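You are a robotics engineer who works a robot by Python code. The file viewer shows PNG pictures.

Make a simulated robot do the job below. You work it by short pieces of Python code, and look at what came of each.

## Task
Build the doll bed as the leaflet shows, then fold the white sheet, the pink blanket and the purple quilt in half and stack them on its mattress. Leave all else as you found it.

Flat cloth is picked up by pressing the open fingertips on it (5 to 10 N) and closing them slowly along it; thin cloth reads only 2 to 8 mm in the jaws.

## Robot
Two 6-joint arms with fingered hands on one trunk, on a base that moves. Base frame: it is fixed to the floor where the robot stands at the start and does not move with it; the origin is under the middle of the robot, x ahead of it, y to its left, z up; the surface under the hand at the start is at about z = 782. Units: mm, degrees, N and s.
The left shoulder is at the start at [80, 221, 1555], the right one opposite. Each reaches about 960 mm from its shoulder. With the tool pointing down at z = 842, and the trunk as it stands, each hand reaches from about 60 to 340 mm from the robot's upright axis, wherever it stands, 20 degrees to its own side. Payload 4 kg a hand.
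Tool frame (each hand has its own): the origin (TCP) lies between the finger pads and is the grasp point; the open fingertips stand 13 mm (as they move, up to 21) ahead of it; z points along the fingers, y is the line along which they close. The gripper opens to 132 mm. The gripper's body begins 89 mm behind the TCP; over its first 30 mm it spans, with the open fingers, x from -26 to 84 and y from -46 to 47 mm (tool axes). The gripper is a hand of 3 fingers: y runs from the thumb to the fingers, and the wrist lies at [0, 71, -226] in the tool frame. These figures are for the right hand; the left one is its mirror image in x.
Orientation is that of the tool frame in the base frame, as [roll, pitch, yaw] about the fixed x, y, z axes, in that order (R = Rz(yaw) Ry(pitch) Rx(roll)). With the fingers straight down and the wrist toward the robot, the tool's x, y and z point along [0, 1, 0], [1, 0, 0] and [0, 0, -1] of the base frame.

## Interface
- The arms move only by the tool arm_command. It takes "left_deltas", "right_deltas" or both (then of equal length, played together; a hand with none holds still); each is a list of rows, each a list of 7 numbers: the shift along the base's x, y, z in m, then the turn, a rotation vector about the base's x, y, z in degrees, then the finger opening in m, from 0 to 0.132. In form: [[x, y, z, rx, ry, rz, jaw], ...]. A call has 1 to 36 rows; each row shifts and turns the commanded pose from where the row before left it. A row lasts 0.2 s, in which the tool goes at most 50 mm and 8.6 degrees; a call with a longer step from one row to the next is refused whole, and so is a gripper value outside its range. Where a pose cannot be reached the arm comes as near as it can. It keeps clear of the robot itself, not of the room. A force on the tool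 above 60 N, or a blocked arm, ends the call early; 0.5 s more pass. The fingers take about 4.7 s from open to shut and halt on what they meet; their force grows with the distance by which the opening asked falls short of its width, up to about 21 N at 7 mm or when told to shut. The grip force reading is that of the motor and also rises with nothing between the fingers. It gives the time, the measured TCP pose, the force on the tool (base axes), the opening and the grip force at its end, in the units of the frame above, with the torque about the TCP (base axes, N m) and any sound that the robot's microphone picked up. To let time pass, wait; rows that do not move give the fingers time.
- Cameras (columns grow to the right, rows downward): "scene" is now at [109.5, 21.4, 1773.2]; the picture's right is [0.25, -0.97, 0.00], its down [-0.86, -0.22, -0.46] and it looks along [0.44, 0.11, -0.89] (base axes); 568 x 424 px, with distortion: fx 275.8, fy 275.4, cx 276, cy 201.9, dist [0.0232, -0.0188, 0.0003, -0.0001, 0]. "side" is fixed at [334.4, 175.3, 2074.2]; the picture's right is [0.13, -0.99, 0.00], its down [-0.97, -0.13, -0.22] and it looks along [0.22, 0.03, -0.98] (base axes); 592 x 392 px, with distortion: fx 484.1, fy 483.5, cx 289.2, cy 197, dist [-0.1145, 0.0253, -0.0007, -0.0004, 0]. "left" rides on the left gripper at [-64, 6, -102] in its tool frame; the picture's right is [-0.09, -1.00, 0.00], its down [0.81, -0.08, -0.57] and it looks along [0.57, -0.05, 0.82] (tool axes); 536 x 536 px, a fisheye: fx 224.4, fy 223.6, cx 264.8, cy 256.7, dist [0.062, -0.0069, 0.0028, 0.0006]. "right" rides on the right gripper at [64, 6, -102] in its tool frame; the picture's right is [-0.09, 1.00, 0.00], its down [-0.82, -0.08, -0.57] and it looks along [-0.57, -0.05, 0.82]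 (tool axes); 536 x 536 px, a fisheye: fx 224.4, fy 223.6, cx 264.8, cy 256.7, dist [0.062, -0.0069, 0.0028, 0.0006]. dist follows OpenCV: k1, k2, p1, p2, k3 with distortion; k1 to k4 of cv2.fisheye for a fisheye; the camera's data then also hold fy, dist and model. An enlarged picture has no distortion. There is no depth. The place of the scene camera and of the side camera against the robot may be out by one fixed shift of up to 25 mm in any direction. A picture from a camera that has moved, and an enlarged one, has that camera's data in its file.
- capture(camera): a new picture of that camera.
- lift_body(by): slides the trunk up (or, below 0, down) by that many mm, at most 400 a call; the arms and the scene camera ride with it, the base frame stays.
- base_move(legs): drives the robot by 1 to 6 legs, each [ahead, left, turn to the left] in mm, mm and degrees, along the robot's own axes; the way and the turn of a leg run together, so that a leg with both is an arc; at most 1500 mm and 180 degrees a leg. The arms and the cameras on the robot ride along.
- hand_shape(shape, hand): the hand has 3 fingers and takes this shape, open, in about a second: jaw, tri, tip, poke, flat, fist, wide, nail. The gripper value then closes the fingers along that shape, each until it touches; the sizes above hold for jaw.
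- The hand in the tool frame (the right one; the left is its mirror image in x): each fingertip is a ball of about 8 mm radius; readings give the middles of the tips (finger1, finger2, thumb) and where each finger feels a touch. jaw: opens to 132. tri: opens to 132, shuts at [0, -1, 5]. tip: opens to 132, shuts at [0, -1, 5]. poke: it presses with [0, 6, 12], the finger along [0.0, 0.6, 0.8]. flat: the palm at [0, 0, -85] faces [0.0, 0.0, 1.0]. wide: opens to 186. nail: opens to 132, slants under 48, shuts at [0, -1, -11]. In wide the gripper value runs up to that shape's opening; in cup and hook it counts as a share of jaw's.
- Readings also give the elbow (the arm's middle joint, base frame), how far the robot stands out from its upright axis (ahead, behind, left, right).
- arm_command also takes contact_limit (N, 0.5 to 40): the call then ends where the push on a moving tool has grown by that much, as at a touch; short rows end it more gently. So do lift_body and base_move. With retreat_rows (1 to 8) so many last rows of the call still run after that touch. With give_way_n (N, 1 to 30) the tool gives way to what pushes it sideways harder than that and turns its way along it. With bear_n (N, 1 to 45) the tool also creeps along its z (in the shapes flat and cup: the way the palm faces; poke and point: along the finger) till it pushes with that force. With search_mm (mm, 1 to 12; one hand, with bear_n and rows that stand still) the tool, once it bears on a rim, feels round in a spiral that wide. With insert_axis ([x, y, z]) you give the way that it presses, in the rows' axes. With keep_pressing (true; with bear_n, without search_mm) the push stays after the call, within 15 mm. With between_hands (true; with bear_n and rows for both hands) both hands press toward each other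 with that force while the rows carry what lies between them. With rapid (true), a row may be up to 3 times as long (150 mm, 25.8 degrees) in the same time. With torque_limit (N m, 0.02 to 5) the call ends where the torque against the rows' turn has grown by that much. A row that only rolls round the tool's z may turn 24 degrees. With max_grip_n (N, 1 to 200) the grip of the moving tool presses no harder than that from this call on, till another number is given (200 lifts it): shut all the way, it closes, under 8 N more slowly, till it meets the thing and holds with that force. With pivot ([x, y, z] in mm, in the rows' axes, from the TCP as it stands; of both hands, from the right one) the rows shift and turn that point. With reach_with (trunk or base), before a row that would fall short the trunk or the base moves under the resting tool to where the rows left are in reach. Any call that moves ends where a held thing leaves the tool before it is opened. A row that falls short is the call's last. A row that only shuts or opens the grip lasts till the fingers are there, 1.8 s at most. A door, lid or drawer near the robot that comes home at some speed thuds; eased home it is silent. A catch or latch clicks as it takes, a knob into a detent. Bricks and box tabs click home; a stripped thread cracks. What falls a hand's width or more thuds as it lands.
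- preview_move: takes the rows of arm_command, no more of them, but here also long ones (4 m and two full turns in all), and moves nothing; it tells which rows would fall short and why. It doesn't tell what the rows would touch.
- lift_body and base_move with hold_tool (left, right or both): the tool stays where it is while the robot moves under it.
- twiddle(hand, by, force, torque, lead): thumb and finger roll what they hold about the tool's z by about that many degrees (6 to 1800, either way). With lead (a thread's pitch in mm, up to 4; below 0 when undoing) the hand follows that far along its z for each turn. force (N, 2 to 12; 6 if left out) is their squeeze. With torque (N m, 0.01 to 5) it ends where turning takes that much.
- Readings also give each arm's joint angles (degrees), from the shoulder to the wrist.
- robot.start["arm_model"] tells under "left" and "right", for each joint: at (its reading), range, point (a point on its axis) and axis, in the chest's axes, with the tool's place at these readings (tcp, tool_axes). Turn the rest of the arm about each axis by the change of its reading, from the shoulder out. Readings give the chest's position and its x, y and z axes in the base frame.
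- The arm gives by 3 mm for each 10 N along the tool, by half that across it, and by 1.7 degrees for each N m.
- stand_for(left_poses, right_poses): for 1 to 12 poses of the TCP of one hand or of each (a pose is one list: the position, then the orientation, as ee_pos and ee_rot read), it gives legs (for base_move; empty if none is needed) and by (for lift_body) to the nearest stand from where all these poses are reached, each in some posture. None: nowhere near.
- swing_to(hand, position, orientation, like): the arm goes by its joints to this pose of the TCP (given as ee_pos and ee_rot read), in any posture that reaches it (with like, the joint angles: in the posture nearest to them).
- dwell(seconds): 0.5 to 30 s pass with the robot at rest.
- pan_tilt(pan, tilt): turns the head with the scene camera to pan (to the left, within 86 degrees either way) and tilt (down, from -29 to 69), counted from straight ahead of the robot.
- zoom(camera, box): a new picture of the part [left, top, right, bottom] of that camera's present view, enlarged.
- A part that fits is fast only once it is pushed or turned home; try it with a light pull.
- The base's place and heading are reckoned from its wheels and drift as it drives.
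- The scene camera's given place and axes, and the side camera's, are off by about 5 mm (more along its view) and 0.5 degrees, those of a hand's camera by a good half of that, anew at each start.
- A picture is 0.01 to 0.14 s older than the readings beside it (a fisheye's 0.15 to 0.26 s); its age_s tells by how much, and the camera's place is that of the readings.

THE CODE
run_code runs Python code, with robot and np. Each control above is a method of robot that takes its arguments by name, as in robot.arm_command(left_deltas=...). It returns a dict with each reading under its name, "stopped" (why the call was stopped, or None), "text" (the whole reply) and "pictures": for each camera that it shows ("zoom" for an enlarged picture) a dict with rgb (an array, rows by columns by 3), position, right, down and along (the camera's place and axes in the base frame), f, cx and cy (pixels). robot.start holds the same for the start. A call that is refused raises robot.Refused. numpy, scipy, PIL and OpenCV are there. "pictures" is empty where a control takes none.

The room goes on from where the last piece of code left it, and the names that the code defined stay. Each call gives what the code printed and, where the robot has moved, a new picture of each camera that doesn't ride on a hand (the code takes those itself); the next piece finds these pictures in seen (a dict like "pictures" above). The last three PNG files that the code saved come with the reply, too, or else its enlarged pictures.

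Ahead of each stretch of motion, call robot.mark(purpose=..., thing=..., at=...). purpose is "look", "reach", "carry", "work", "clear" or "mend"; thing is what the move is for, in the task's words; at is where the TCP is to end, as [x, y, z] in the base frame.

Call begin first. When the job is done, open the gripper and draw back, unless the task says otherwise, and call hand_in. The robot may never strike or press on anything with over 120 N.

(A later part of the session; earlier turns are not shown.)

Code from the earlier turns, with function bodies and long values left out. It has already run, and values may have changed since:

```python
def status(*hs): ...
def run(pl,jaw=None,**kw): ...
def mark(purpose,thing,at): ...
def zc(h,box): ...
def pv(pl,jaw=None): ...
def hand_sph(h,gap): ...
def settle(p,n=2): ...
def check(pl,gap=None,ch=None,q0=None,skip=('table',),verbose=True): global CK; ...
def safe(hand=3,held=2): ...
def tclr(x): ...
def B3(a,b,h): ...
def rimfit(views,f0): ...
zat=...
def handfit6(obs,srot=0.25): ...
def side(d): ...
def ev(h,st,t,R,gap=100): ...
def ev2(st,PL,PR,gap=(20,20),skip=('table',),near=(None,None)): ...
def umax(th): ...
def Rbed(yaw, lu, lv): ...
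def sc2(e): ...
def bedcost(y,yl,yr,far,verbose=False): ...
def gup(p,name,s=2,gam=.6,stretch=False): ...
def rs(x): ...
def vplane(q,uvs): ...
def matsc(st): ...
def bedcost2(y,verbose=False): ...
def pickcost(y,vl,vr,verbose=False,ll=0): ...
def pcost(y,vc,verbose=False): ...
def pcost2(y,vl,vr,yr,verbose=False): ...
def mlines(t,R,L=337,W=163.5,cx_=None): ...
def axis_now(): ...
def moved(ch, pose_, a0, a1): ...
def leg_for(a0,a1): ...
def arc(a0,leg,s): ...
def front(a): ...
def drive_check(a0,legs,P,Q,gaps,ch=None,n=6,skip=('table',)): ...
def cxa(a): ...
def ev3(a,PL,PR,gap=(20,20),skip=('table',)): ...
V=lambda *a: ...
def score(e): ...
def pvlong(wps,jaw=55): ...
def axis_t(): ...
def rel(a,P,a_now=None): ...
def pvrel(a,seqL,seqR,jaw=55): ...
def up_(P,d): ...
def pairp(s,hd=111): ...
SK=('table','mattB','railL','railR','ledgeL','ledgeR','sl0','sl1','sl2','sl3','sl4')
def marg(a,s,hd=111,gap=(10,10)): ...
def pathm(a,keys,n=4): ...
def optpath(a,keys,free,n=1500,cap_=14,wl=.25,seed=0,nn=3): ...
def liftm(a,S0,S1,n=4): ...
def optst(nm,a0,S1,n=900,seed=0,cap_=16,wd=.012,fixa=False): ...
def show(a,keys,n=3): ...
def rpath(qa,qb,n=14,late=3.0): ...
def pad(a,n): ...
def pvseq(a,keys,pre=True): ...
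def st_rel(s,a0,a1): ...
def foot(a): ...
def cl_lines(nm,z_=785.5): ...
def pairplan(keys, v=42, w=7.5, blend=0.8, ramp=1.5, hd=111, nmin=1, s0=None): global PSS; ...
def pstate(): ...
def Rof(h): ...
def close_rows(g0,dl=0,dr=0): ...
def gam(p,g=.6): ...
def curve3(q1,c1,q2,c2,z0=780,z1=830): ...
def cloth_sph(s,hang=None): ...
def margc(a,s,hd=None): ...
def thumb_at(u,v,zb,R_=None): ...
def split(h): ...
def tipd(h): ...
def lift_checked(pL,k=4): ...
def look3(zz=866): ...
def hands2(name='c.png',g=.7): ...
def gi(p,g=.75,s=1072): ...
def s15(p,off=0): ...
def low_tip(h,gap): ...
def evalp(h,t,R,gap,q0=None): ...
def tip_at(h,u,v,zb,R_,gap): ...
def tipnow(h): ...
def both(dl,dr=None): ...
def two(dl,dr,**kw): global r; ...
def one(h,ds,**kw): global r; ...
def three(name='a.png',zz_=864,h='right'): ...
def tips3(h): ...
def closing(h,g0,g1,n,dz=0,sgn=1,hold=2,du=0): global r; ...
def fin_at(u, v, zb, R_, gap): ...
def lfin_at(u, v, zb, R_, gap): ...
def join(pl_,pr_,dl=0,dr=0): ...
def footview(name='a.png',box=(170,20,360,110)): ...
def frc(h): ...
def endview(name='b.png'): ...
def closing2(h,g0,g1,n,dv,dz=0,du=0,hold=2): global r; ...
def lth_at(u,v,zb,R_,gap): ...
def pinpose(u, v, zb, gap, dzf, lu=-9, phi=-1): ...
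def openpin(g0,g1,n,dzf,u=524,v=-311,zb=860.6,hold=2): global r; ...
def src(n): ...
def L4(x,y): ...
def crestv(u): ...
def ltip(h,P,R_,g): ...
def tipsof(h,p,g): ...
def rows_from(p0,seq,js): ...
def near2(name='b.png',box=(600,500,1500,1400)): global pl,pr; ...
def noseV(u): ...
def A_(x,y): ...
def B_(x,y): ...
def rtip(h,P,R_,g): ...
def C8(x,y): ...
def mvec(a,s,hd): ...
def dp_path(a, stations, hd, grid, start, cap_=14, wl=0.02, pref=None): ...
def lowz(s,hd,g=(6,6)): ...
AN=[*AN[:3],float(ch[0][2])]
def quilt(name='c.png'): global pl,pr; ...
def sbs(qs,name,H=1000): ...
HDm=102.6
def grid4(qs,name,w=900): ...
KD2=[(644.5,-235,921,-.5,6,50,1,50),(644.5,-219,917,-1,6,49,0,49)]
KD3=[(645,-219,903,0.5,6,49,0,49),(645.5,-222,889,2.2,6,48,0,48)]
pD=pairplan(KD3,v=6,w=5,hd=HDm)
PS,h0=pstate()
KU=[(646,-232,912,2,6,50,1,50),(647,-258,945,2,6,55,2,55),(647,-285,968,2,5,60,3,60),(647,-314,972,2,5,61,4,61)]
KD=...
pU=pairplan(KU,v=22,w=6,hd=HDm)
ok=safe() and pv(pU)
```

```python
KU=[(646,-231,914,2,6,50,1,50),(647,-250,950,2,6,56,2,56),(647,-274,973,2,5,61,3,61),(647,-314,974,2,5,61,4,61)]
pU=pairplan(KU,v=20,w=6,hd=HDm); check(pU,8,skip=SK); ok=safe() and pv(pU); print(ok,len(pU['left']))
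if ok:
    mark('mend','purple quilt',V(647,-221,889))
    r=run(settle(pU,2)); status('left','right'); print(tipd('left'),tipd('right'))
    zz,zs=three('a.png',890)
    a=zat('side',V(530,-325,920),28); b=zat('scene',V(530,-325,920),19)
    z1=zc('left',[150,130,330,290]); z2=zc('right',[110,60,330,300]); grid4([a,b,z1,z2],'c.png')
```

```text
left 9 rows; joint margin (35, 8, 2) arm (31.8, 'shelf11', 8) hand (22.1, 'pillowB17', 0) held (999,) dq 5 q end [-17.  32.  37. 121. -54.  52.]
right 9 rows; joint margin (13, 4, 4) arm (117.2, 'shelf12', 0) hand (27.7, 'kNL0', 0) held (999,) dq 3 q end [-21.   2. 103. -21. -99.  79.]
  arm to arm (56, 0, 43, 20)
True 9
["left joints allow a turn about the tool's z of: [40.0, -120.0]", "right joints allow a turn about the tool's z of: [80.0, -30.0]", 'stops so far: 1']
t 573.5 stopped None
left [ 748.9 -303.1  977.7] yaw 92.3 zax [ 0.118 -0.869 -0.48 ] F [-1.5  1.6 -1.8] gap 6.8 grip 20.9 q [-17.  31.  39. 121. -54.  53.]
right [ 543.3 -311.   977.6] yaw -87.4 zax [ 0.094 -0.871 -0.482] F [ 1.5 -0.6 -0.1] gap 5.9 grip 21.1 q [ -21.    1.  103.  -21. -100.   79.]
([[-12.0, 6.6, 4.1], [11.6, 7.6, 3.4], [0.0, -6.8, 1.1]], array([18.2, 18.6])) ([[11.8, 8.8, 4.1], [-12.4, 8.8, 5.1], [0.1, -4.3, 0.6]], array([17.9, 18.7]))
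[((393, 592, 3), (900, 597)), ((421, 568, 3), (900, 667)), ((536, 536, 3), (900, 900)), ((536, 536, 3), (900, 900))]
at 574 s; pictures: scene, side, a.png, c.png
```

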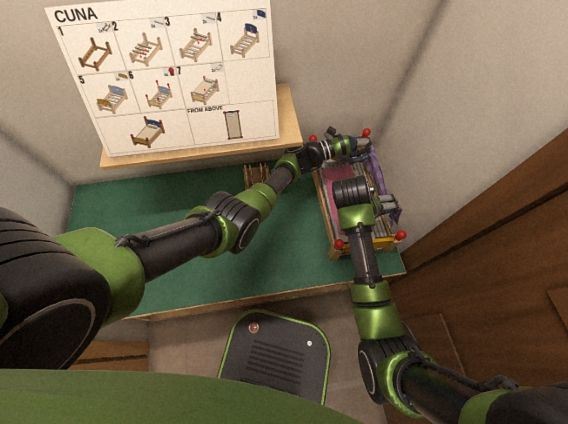

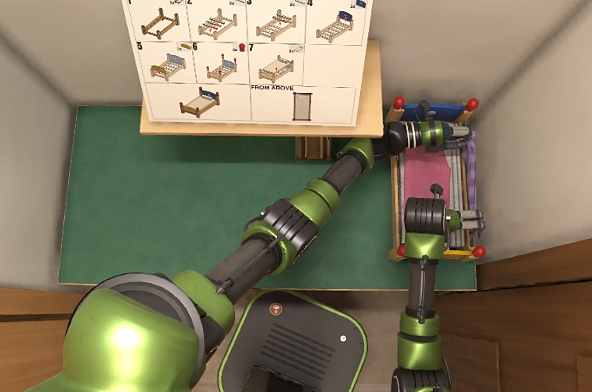

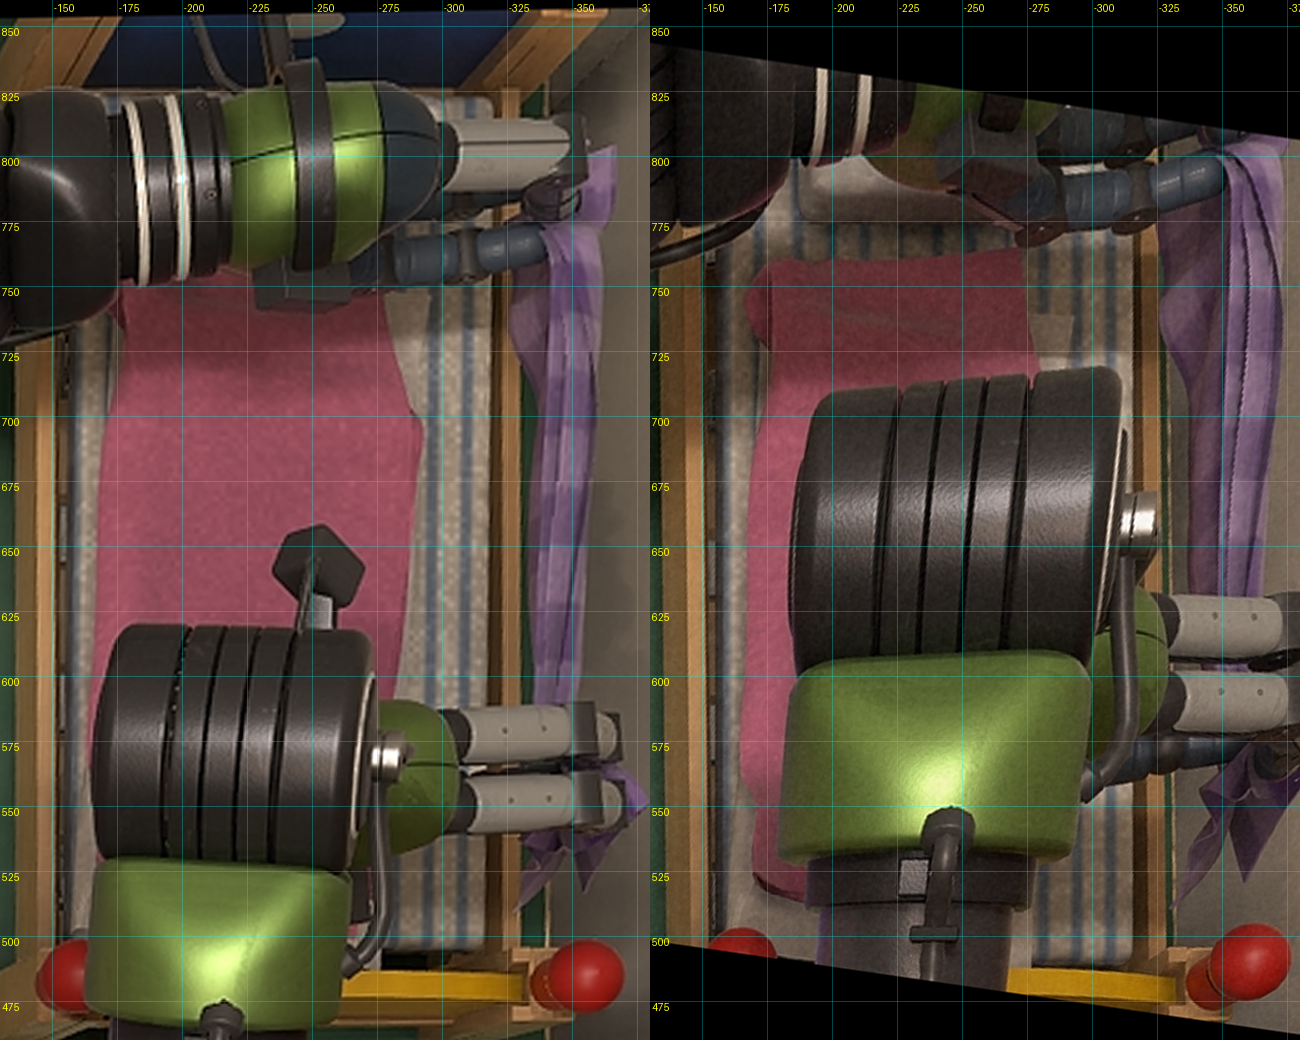

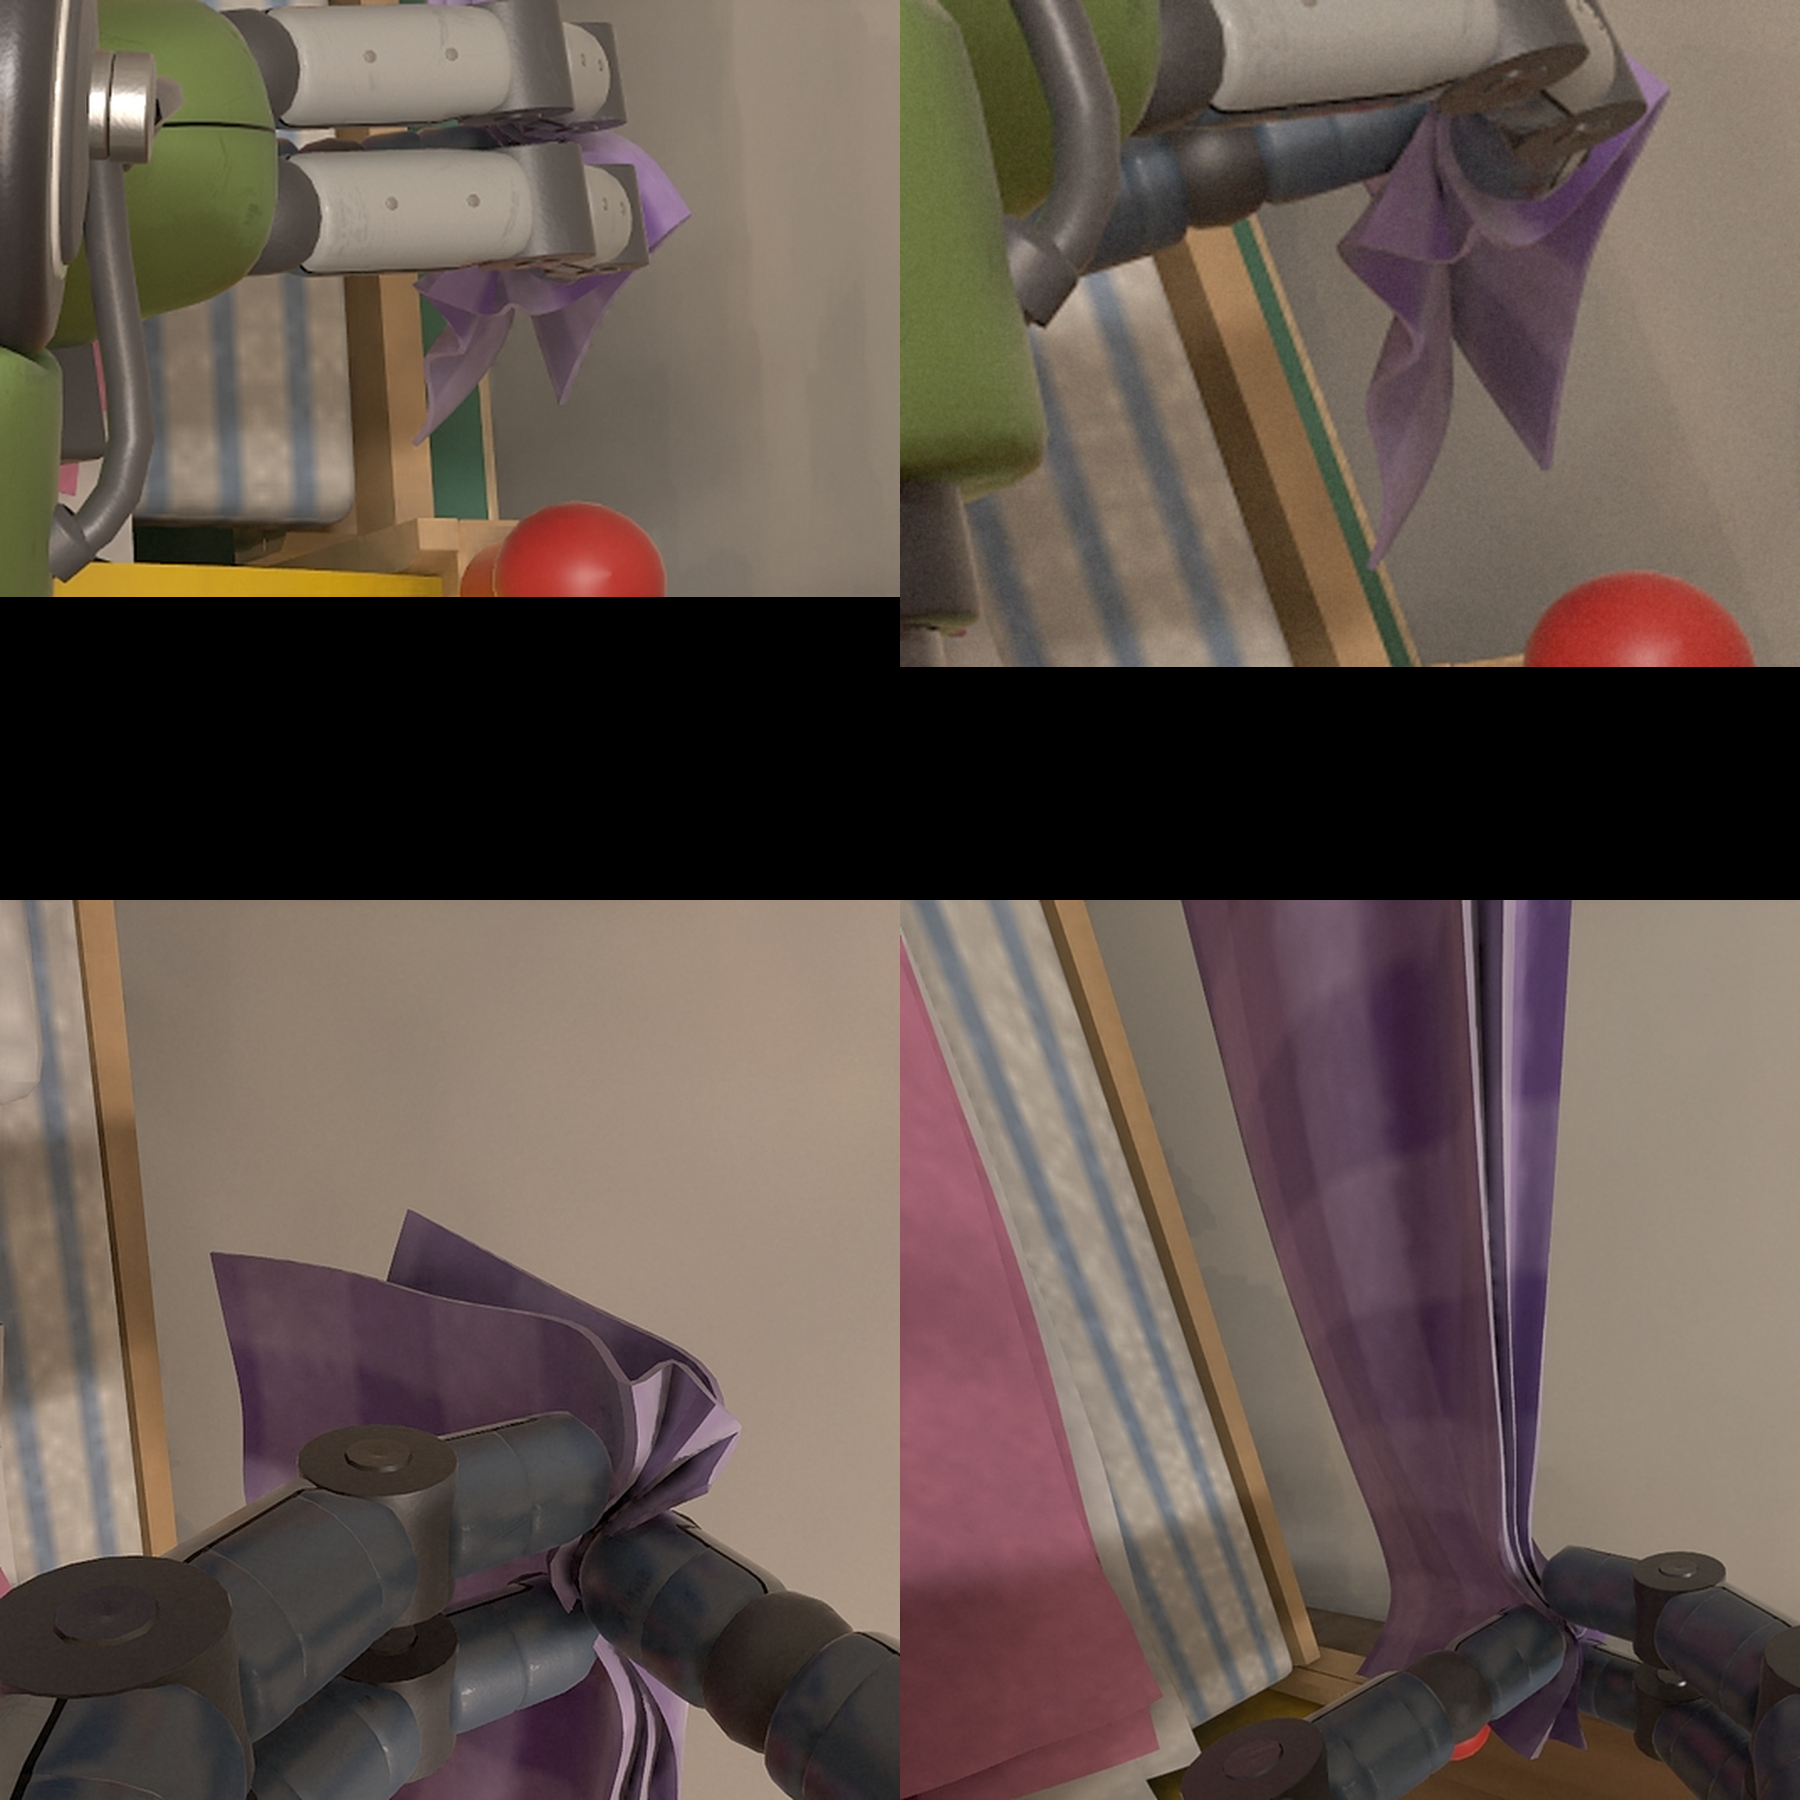

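```python
PS,h0=pstate(); print(PS.round(1),h0)
KD=[(647,-304,955,2,6,58,3,58),(647,-286,940,2,6,55,2,55),(647,-265,924,2,6,52,1,52),(647,-241,906,2,6,49,0,49)]
pD=pairplan(KD,v=15,w=6,hd=HDm); check(pD,8,skip=SK); ok=safe() and pv(pD); print(ok,len(pD['left']))
if ok:
    r=run(settle(pD,2)); status('left','right'); print(tipd('left'),tipd('right'))
    zz,zs=three('a.png',866)
    a=zat('side',V(530,-275,880),28); b=zat('scene',V(530,-275,880),19)
    z1=zc('left',[190,130,330,270]); z2=zc('right',[170,120,330,300]); grid4([a,b,z1,z2],'c.png')
```

```text
[ 647.  -314.   973.8    2.2    4.8   61.2    3.5   61.2] 102.96949551959406
left 9 rows; joint margin (35, 0, 2) arm (34.0, 'shelf11', 0) hand (23.6, 'pillowB17', 8) held (999,) dq 3 q end [-12.  25.  46. 105. -51.  62.]
right 9 rows; joint margin (16, 0, 4) arm (114.7, 'shelf12', 8) hand (32.7, 'kNL0', 8) held (999,) dq 2 q end [-26.   4.  94.  -9. -98.  90.]
  arm to arm (56, 6, 43, 20)
True 9
["left joints allow a turn about the tool's z of: [280.0, -50.0]", "right joints allow a turn about the tool's z of: [70.0, -30.0]", 'stops so far: 1']
t 576.4 stopped None
left [ 748.9 -231.6  911.8] yaw 92.0 zax [ 0.132 -0.742 -0.657] F [-1.   0.4 -1. ] gap 6.8 grip 20.5 q [-12.  24.  49. 103. -50.  64.]
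right [ 544.9 -237.9  911.9] yaw -88.0 zax [ 0.034 -0.749 -0.661] F [ 0.9 -1.   0.1] gap 5.9 grip 20.9 q [-26.   3.  95.  -9. -98.  90.]
([[-12.0, 6.6, 4.1], [11.6, 7.6, 3.4], [0.0, -6.8, 1.1]], array([18.2, 18.6])) ([[11.8, 8.8, 4.1], [-12.4, 8.8, 5.1], [0.1, -4.3, 0.6]], array([17.9, 18.7]))
[((393, 592, 3), (900, 597)), ((421, 568, 3), (900, 667)), ((536, 536, 3), (900, 900)), ((536, 536, 3), (900, 900))]
at 576 s; pictures: scene, side, a.png, c.png
```

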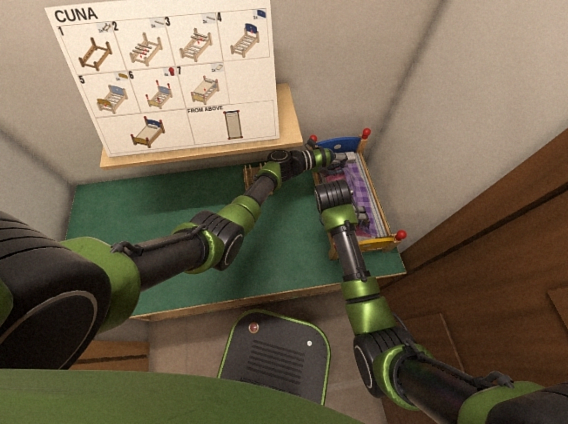

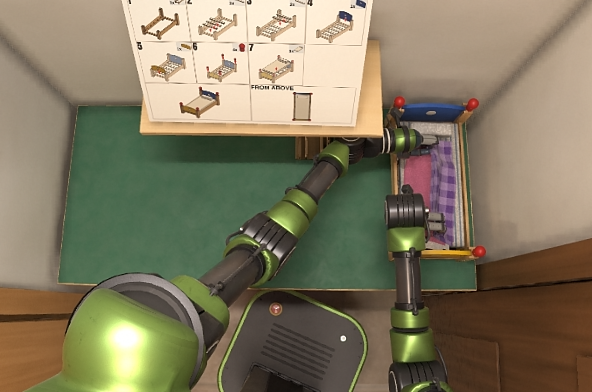

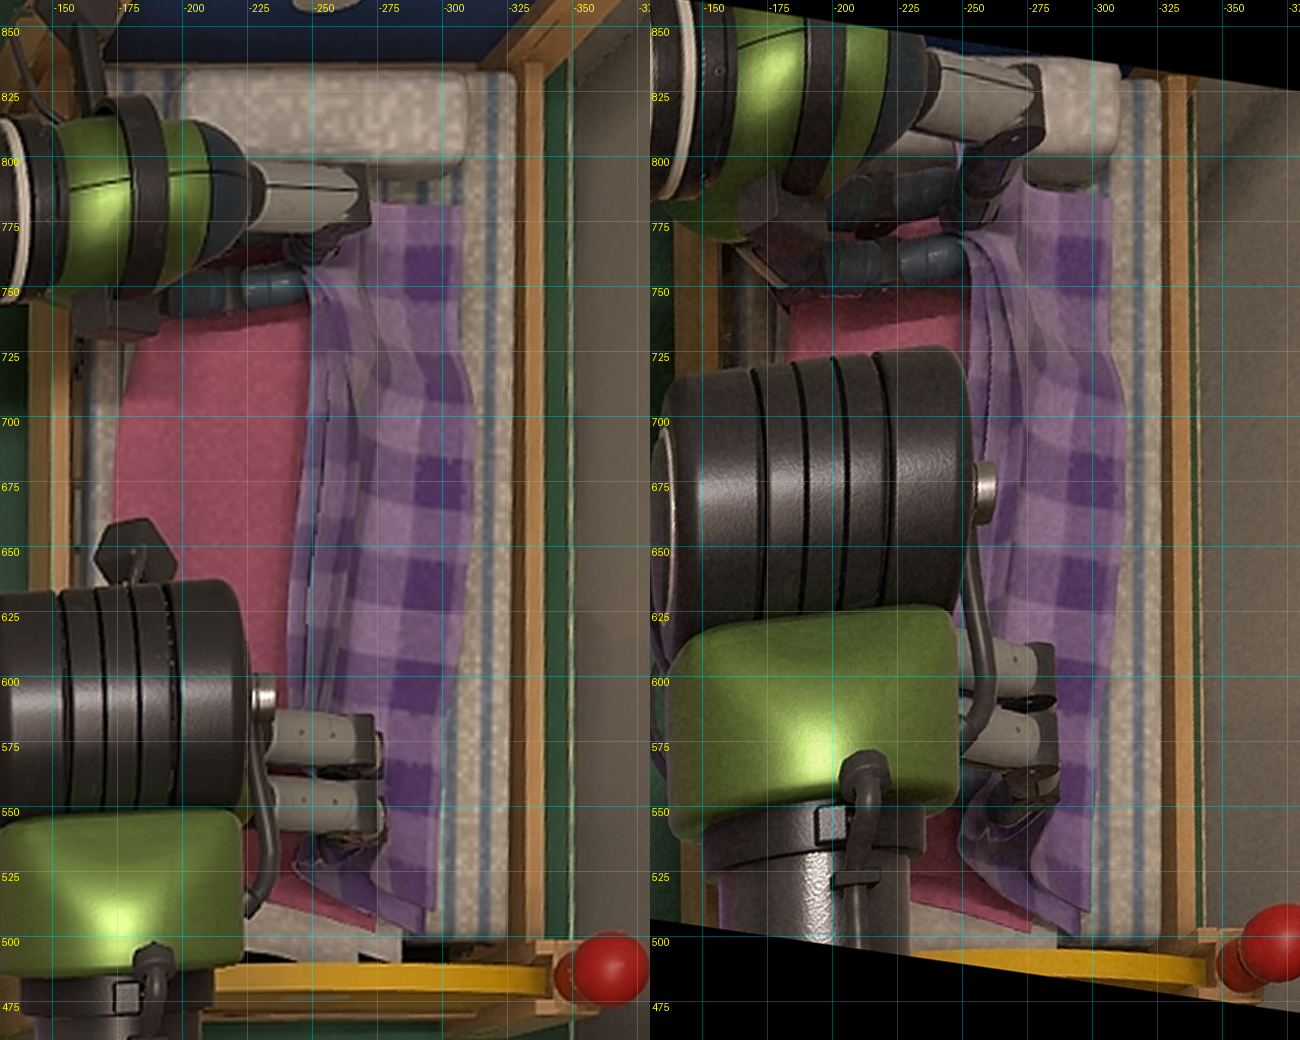

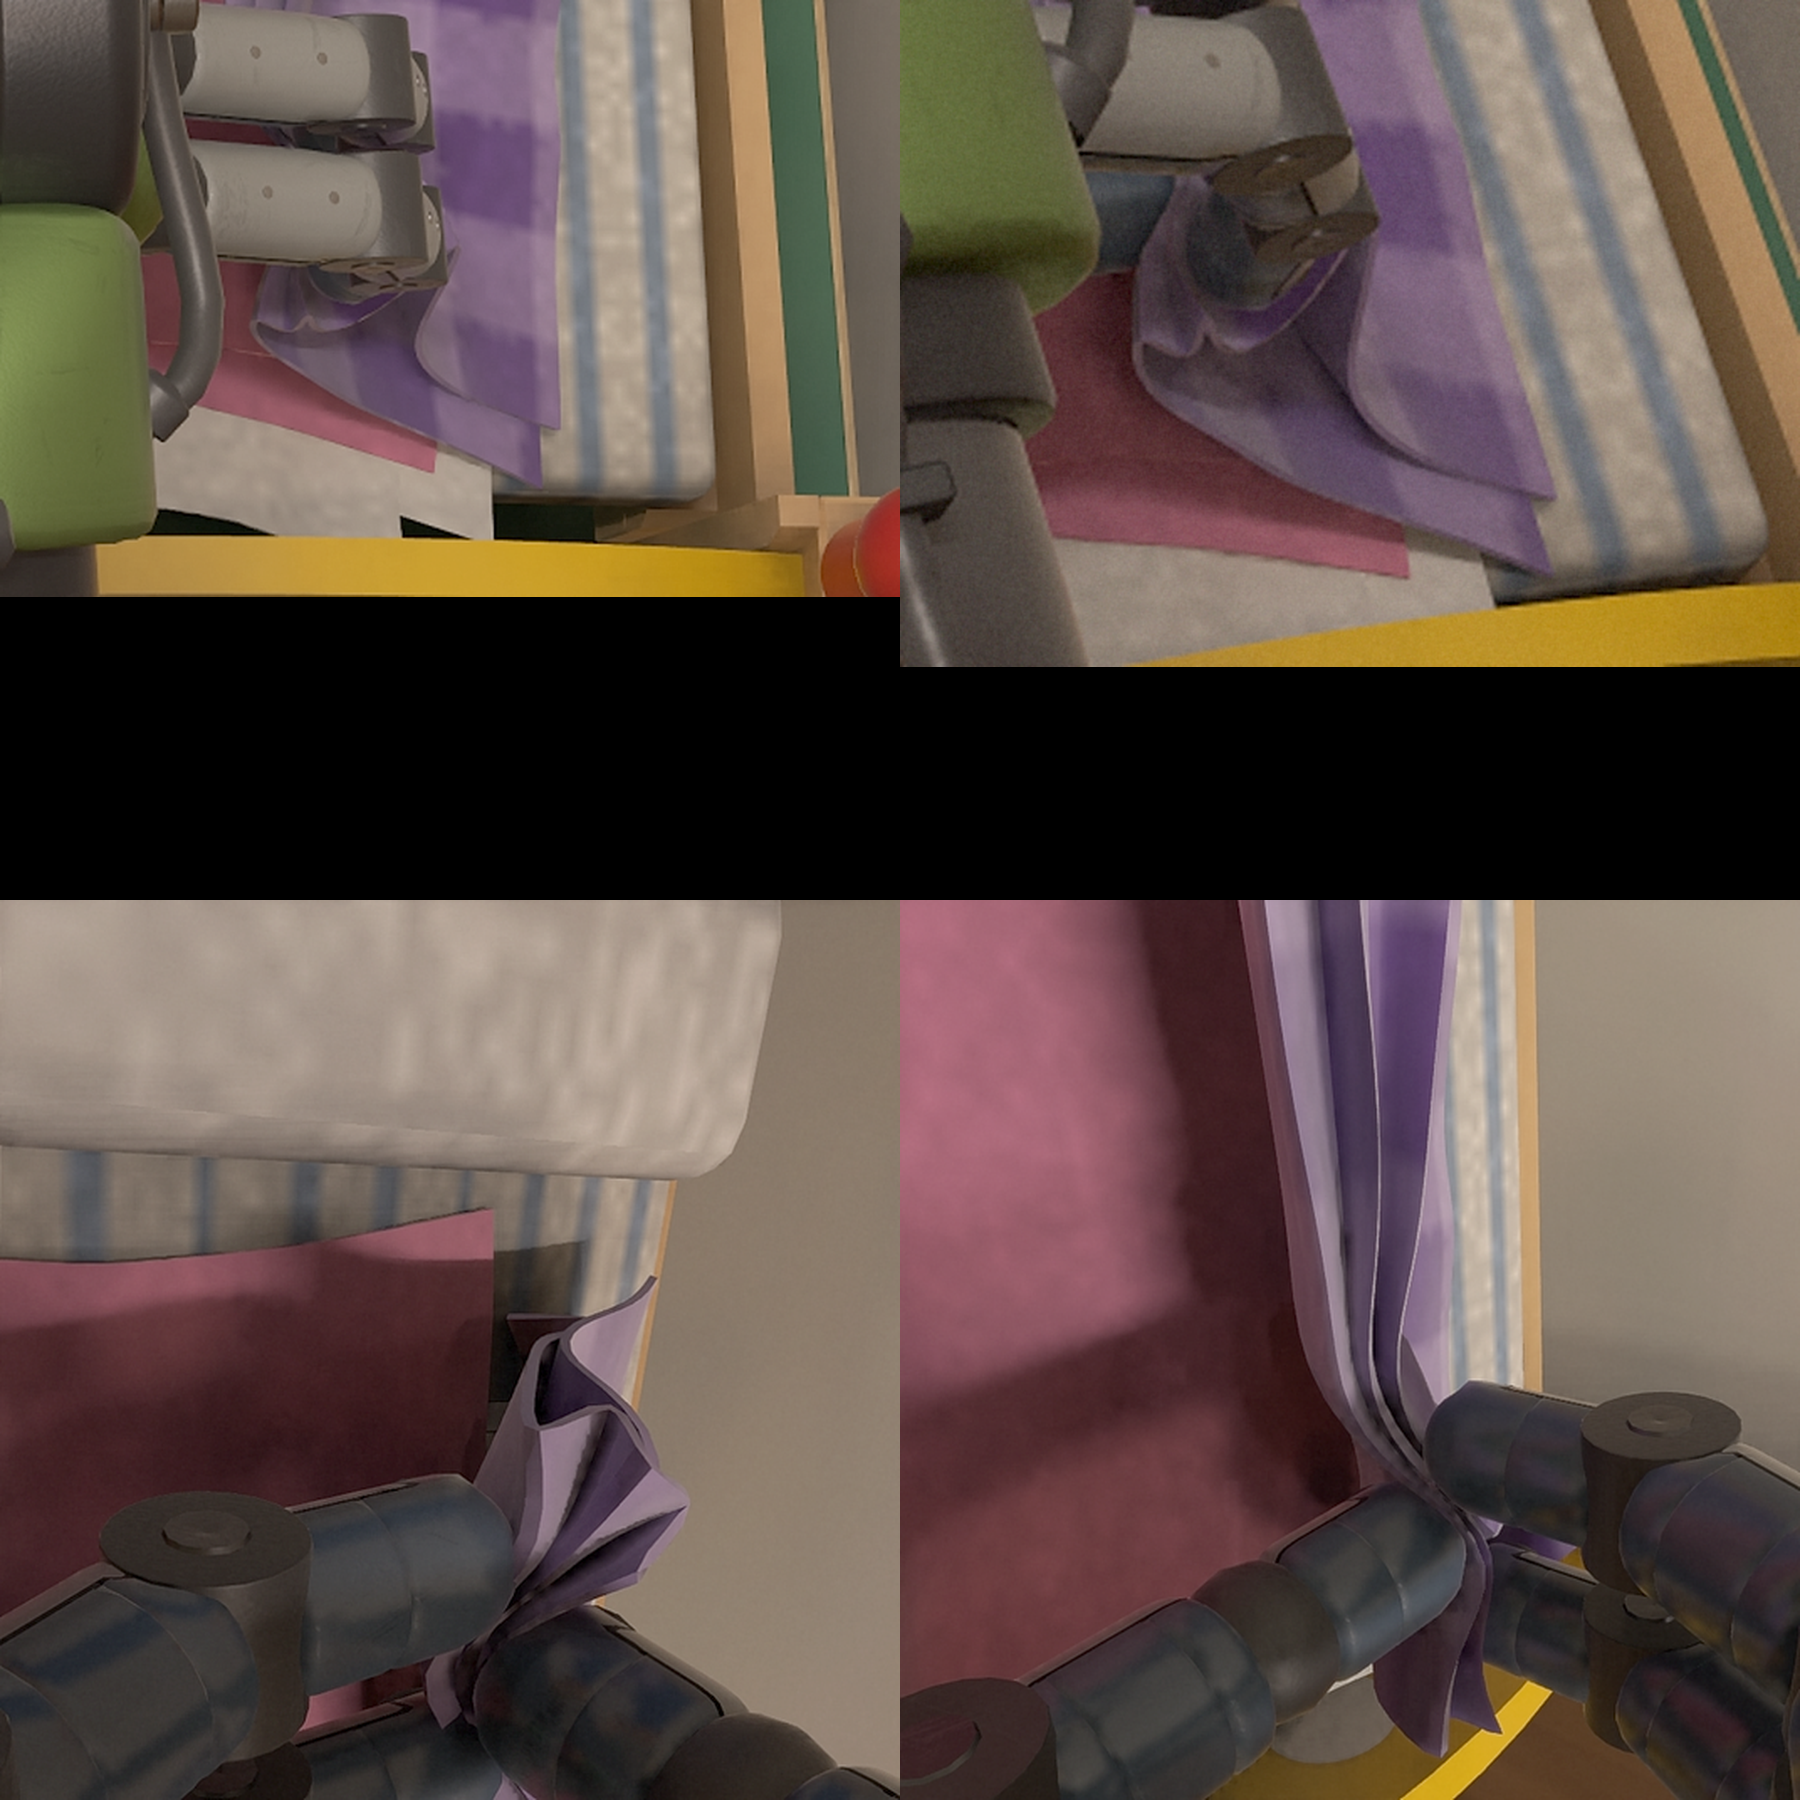

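```python
PS,h0=pstate(); print(PS.round(1),h0)
KD=[(647,-225,901,2.5,6,48,0,48),(647,-214,891,2.9,6,47,0,47)]
for k in KD: print(lowz(np.array(k,float),HDm))
pD=pairplan(KD,v=8,w=6,hd=HDm); check(pD,8,skip=SK); ok=safe() and pv(pD); print(ok,len(pD['left']))
if ok:
    mark('carry','purple quilt',V(647,-214,891))
    r=run(settle(pD,2)); status('left','right'); print(tipd('left'),tipd('right'))
    zz,zs=three('a.png',866)
    a=zat('side',V(530,-255,880),28); b=zat('side',V(750,-255,880),28)
    z1=zc('left',[190,130,330,270]); z2=zc('right',[170,120,330,300]); grid4([a,b,z1,z2],'c.png')
```

```text
[ 647.5 -240.7  906.6    1.8    6.2   48.6    0.6   48.6] 102.44314940671178
[(np.float64(886.3), [737.0, -212.0]), (np.float64(887.2), [544.0, -220.0])]
[(np.float64(876.5), [737.0, -200.0]), (np.float64(877.3), [544.0, -209.0])]
left 6 rows; joint margin (45, 0, 2) arm (52.5, 'shelf11', 0) hand (20.6, 'pillowB17', 4) held (999,) dq 2 q end [-10.  22.  50. 101. -52.  65.]
right 6 rows; joint margin (17, 0, 4) arm (114.9, 'shelf12', 2) hand (30.2, 'kNL0', 4) held (999,) dq 1 q end [-29.   4.  92.  -7. -97.  93.]
  arm to arm (56, 0, 43, 20)
True 6
["left joints allow a turn about the tool's z of: [280.0, -50.0]", "right joints allow a turn about the tool's z of: [70.0, -30.0]", 'stops so far: 1']
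t 578.3 stopped None
left [ 748.  -203.5  896.4] yaw 92.5 zax [ 0.142 -0.725 -0.674] F [-0.4  0.5 -0.9] gap 6.8 grip 20.9 q [-10.  21.  51. 102. -52.  65.]
right [ 543.5 -213.6  896.3] yaw -87.1 zax [ 0.034 -0.733 -0.679] F [ 1.2 -0.7 -0.3] gap 5.9 grip 20.3 q [-29.   3.  93.  -7. -97.  93.]
([[-12.0, 6.6, 4.1], [11.6, 7.6, 3.4], [0.0, -6.8, 1.1]], array([18.2, 18.6])) ([[11.8, 8.8, 4.1], [-12.4, 8.8, 5.1], [0.1, -4.3, 0.6]], array([17.9, 18.7]))
[((393, 592, 3), (900, 597)), ((393, 592, 3), (900, 597)), ((536, 536, 3), (900, 900)), ((536, 536, 3), (900, 900))]
at 578 s; pictures: scene, side, a.png, c.png
```

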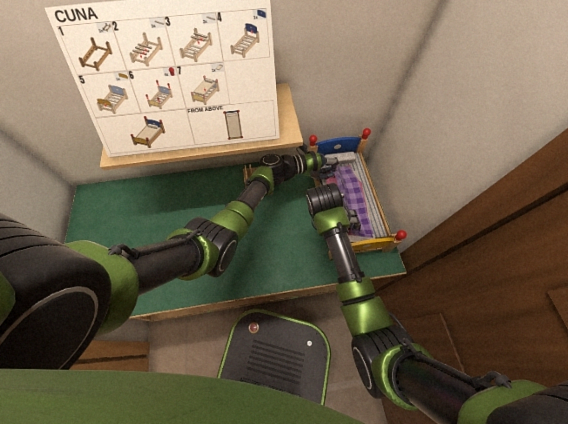

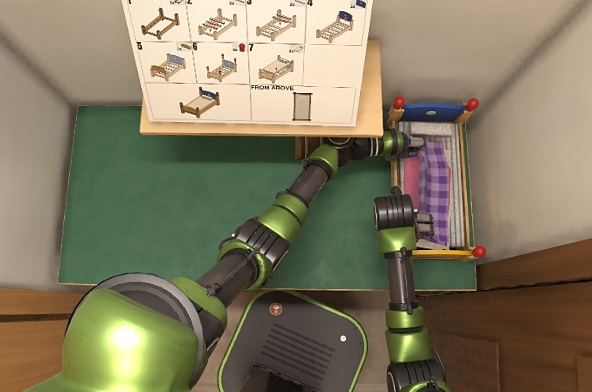

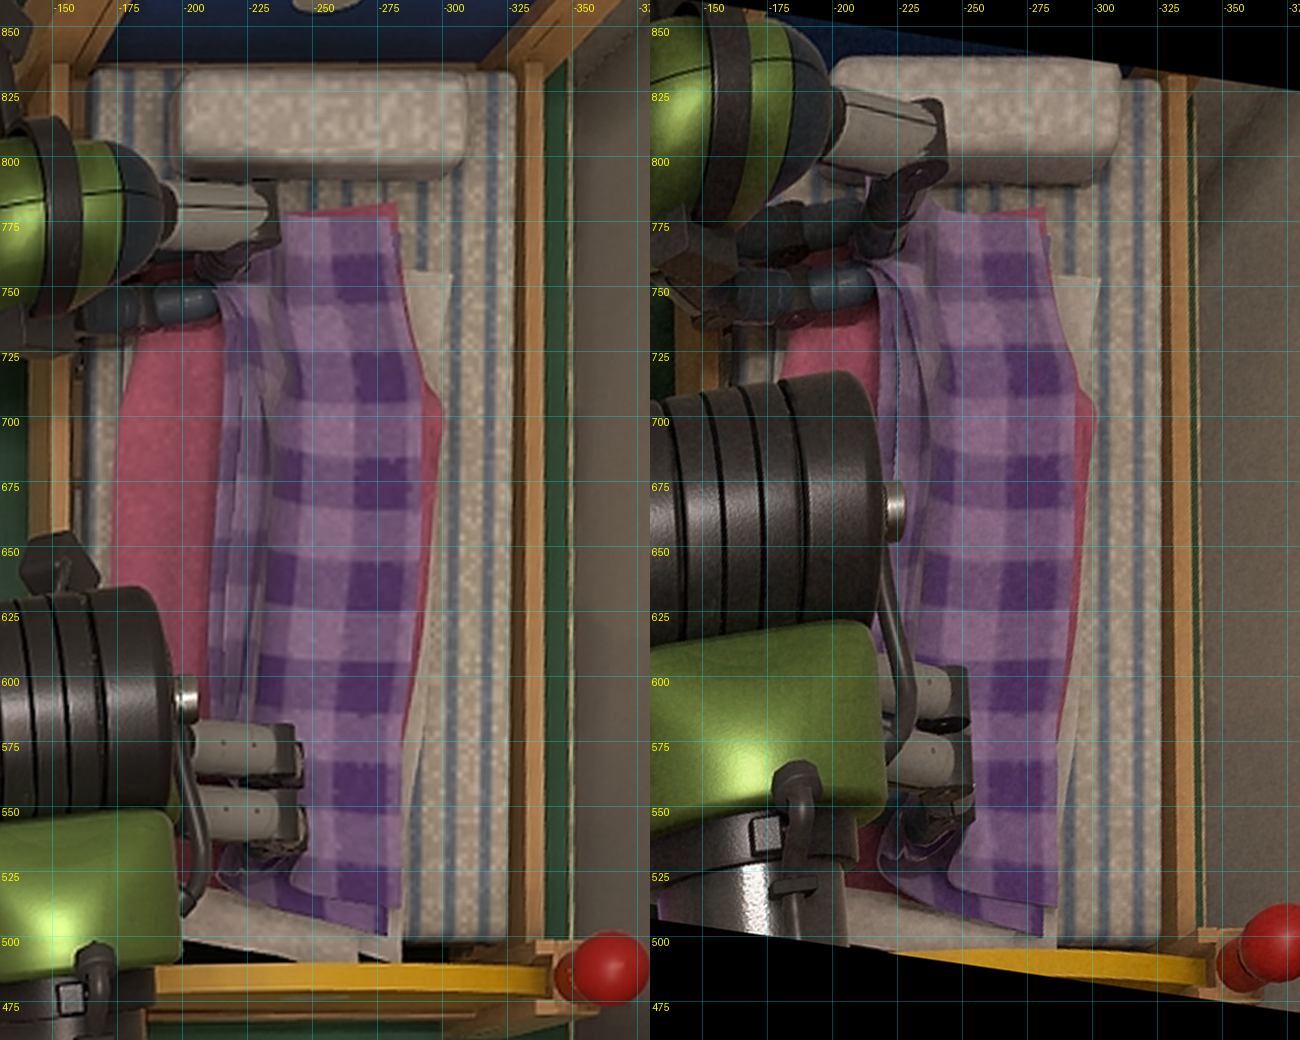

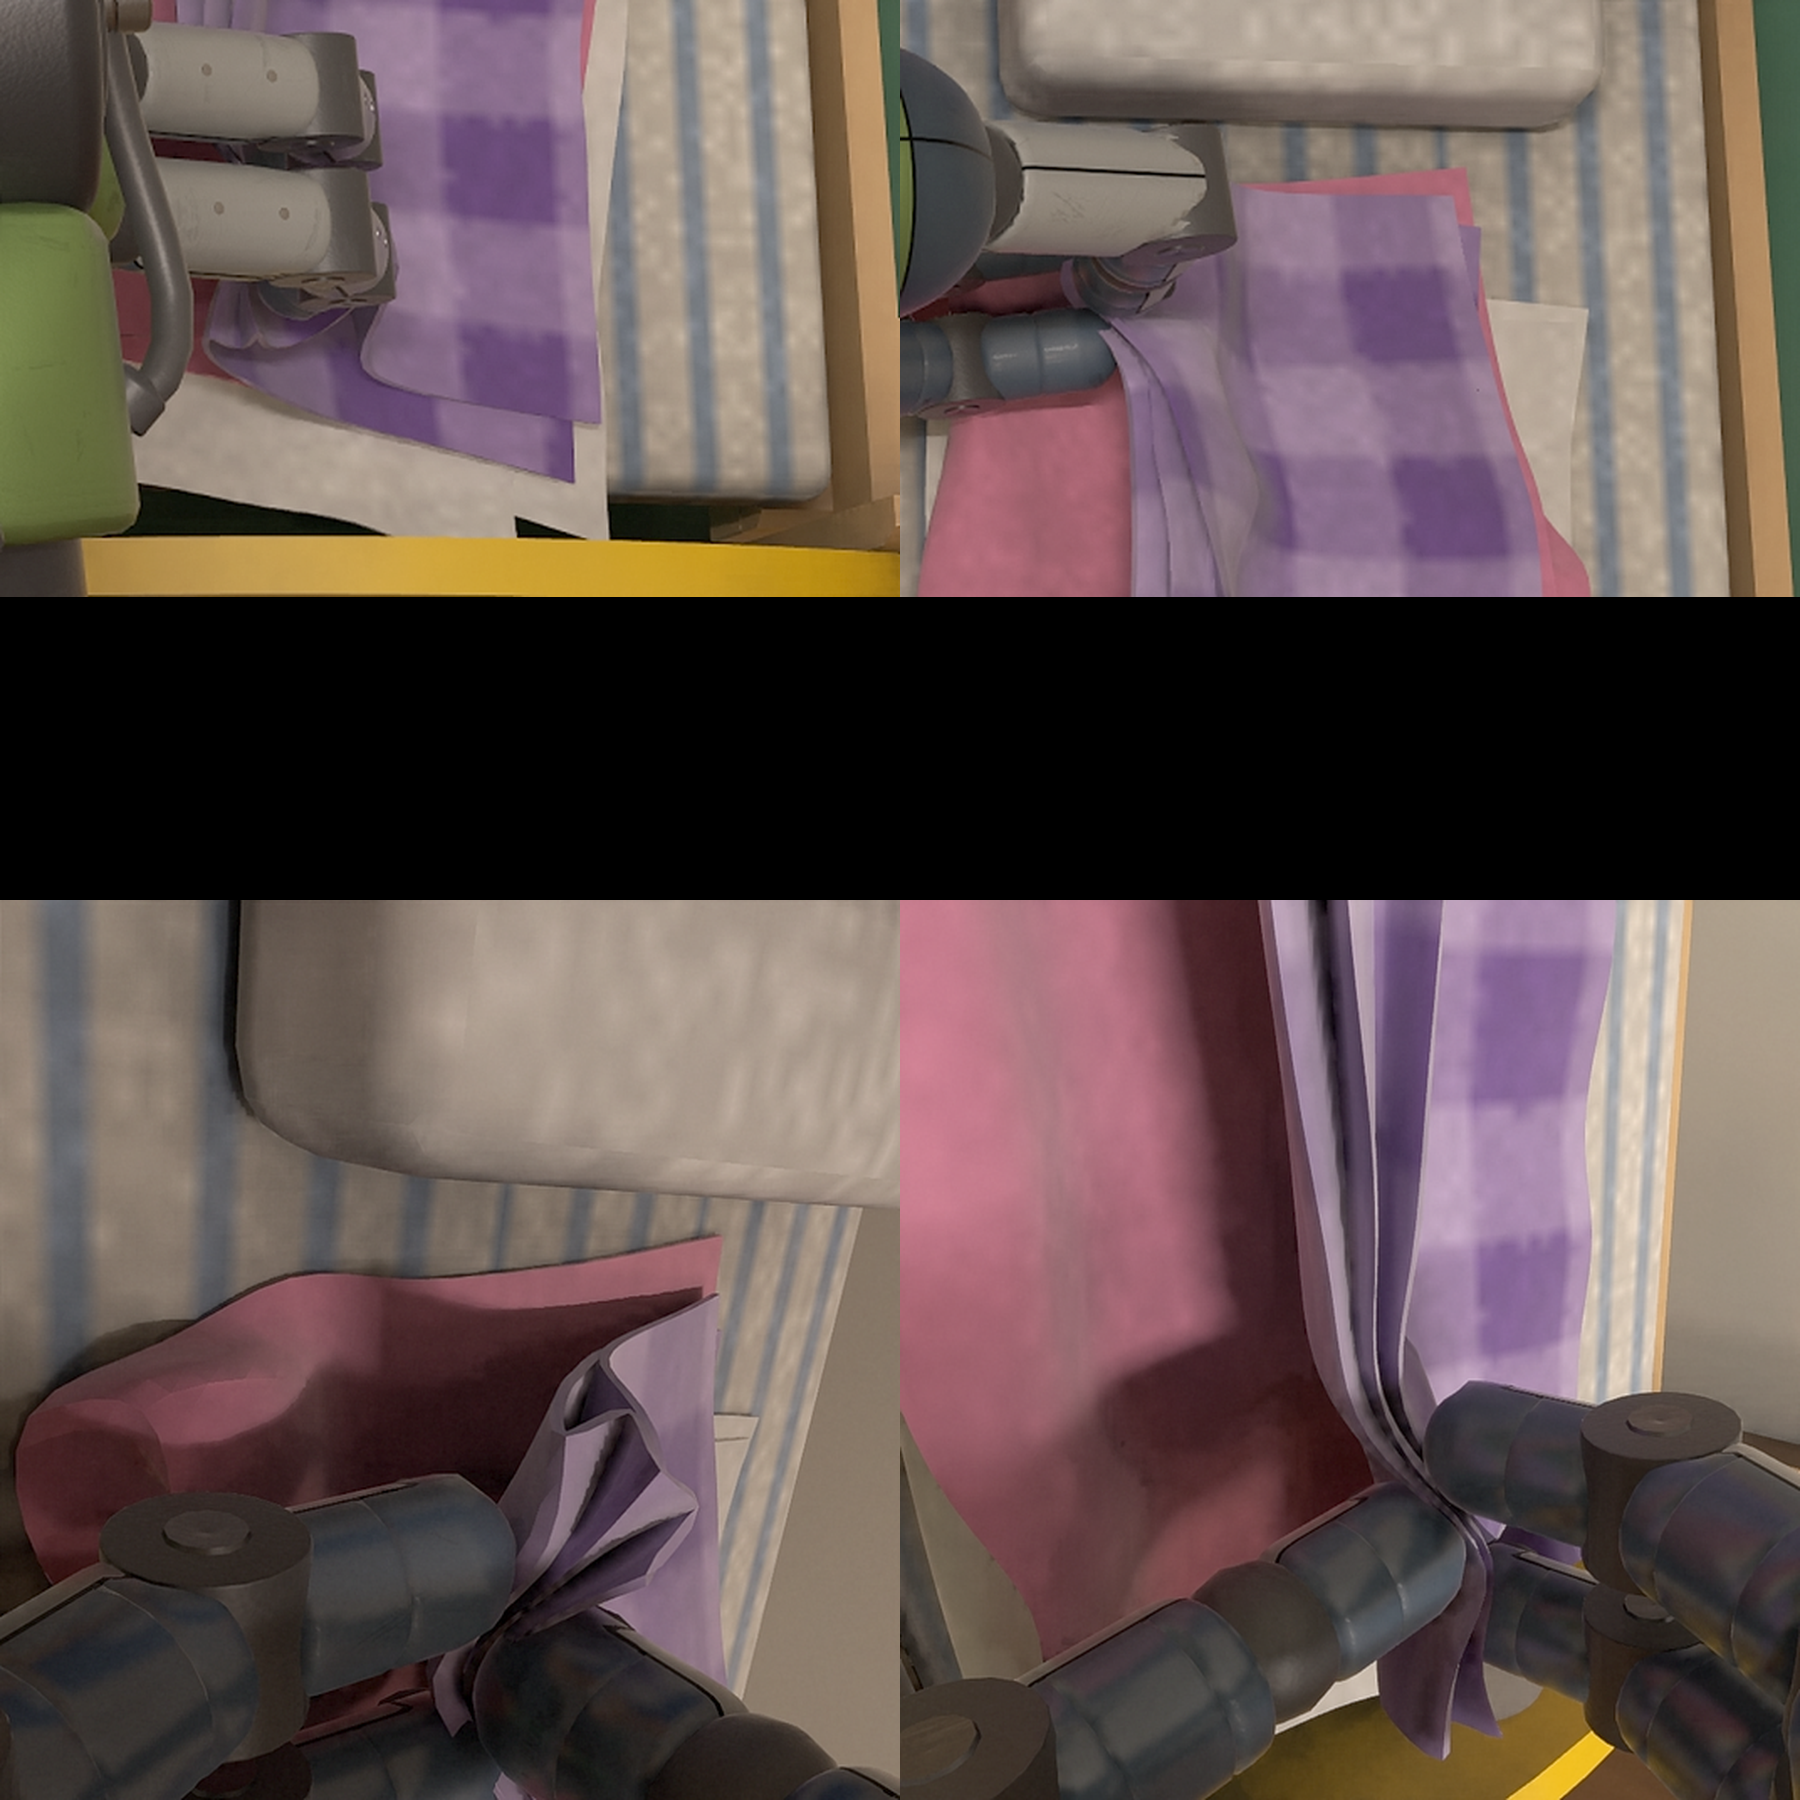

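```python
PS,h0=pstate(); print(PS.round(1),h0)
def under(s,g):
    o=[]
    for h,(t,R_) in zip(('left','right'),pairp(s,HDm)):
        H=hand_sph(h,g); P=H[:,:3]@R_.T+t; row=[]
        for v0 in (-210,-195,-180,-165,-150):
            dv=np.abs(P[:,1]-v0); m=dv<H[:,3]
            row.append(int((P[m,2]-np.sqrt(H[m,3]**2-dv[m]**2)).min()) if m.any() else None)
        o.append(row)
    return o
for d,g in ((V(0,0,0),6),(V(0,1,5),16),(V(0,3,11),27),(V(0,8,15),36),(V(0,20,24),36),(V(0,42,36),36)):
    s=PS+np.r_[d,0,0,0,0,0]; print(d,g,under(s,g))
KR=[PS+V(0,1,5,0,0,0,0,0),PS+V(0,3,12,0,0,0,0,0),PS+V(0,8,18,0,0,0,0,0)]
pR=pairplan(KR,v=3,hd=HDm); print(len(pR['left'])); print(np.array(PSS)[:,:3].round(1))
```

```text
[ 646.5 -214.4  890.9    2.8    6.1   47.4   -0.1   47.2] 102.78856548907862
[0. 0. 0.] 6 [[894, 878, 877, 879, 882], [877, 878, 880, 880, 885]]
[0. 1. 5.] 16 [[905, 877, 880, 883, 883], [880, 880, 880, 883, 889]]
[ 0.  3. 11.] 27 [[924, 880, 881, 883, 885], [946, 881, 884, 888, 891]]
[ 0.  8. 15.] 36 [[922, 953, 880, 884, 888], [944, 882, 883, 885, 889]]
[ 0. 20. 24.] 36 [[930, 941, 964, 891, 892], [929, 961, 890, 893, 896]]
[ 0. 42. 36.] 36 [[None, None, 940, 973, 901], [None, 940, 957, 908, 905]]
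9
[[ 646.5 -214.2  891.8]
 [ 646.5 -213.7  894.2]
 [ 646.5 -213.1  896.9]
 [ 646.5 -212.4  899.4]
 [ 646.5 -211.5  902. ]
 [ 646.5 -210.2  904.3]
 [ 646.5 -208.5  906.4]
 [ 646.5 -206.9  908.2]
 [ 646.5 -206.4  908.9]]
at 578 s; pictures: none, as the robot has not moved
```

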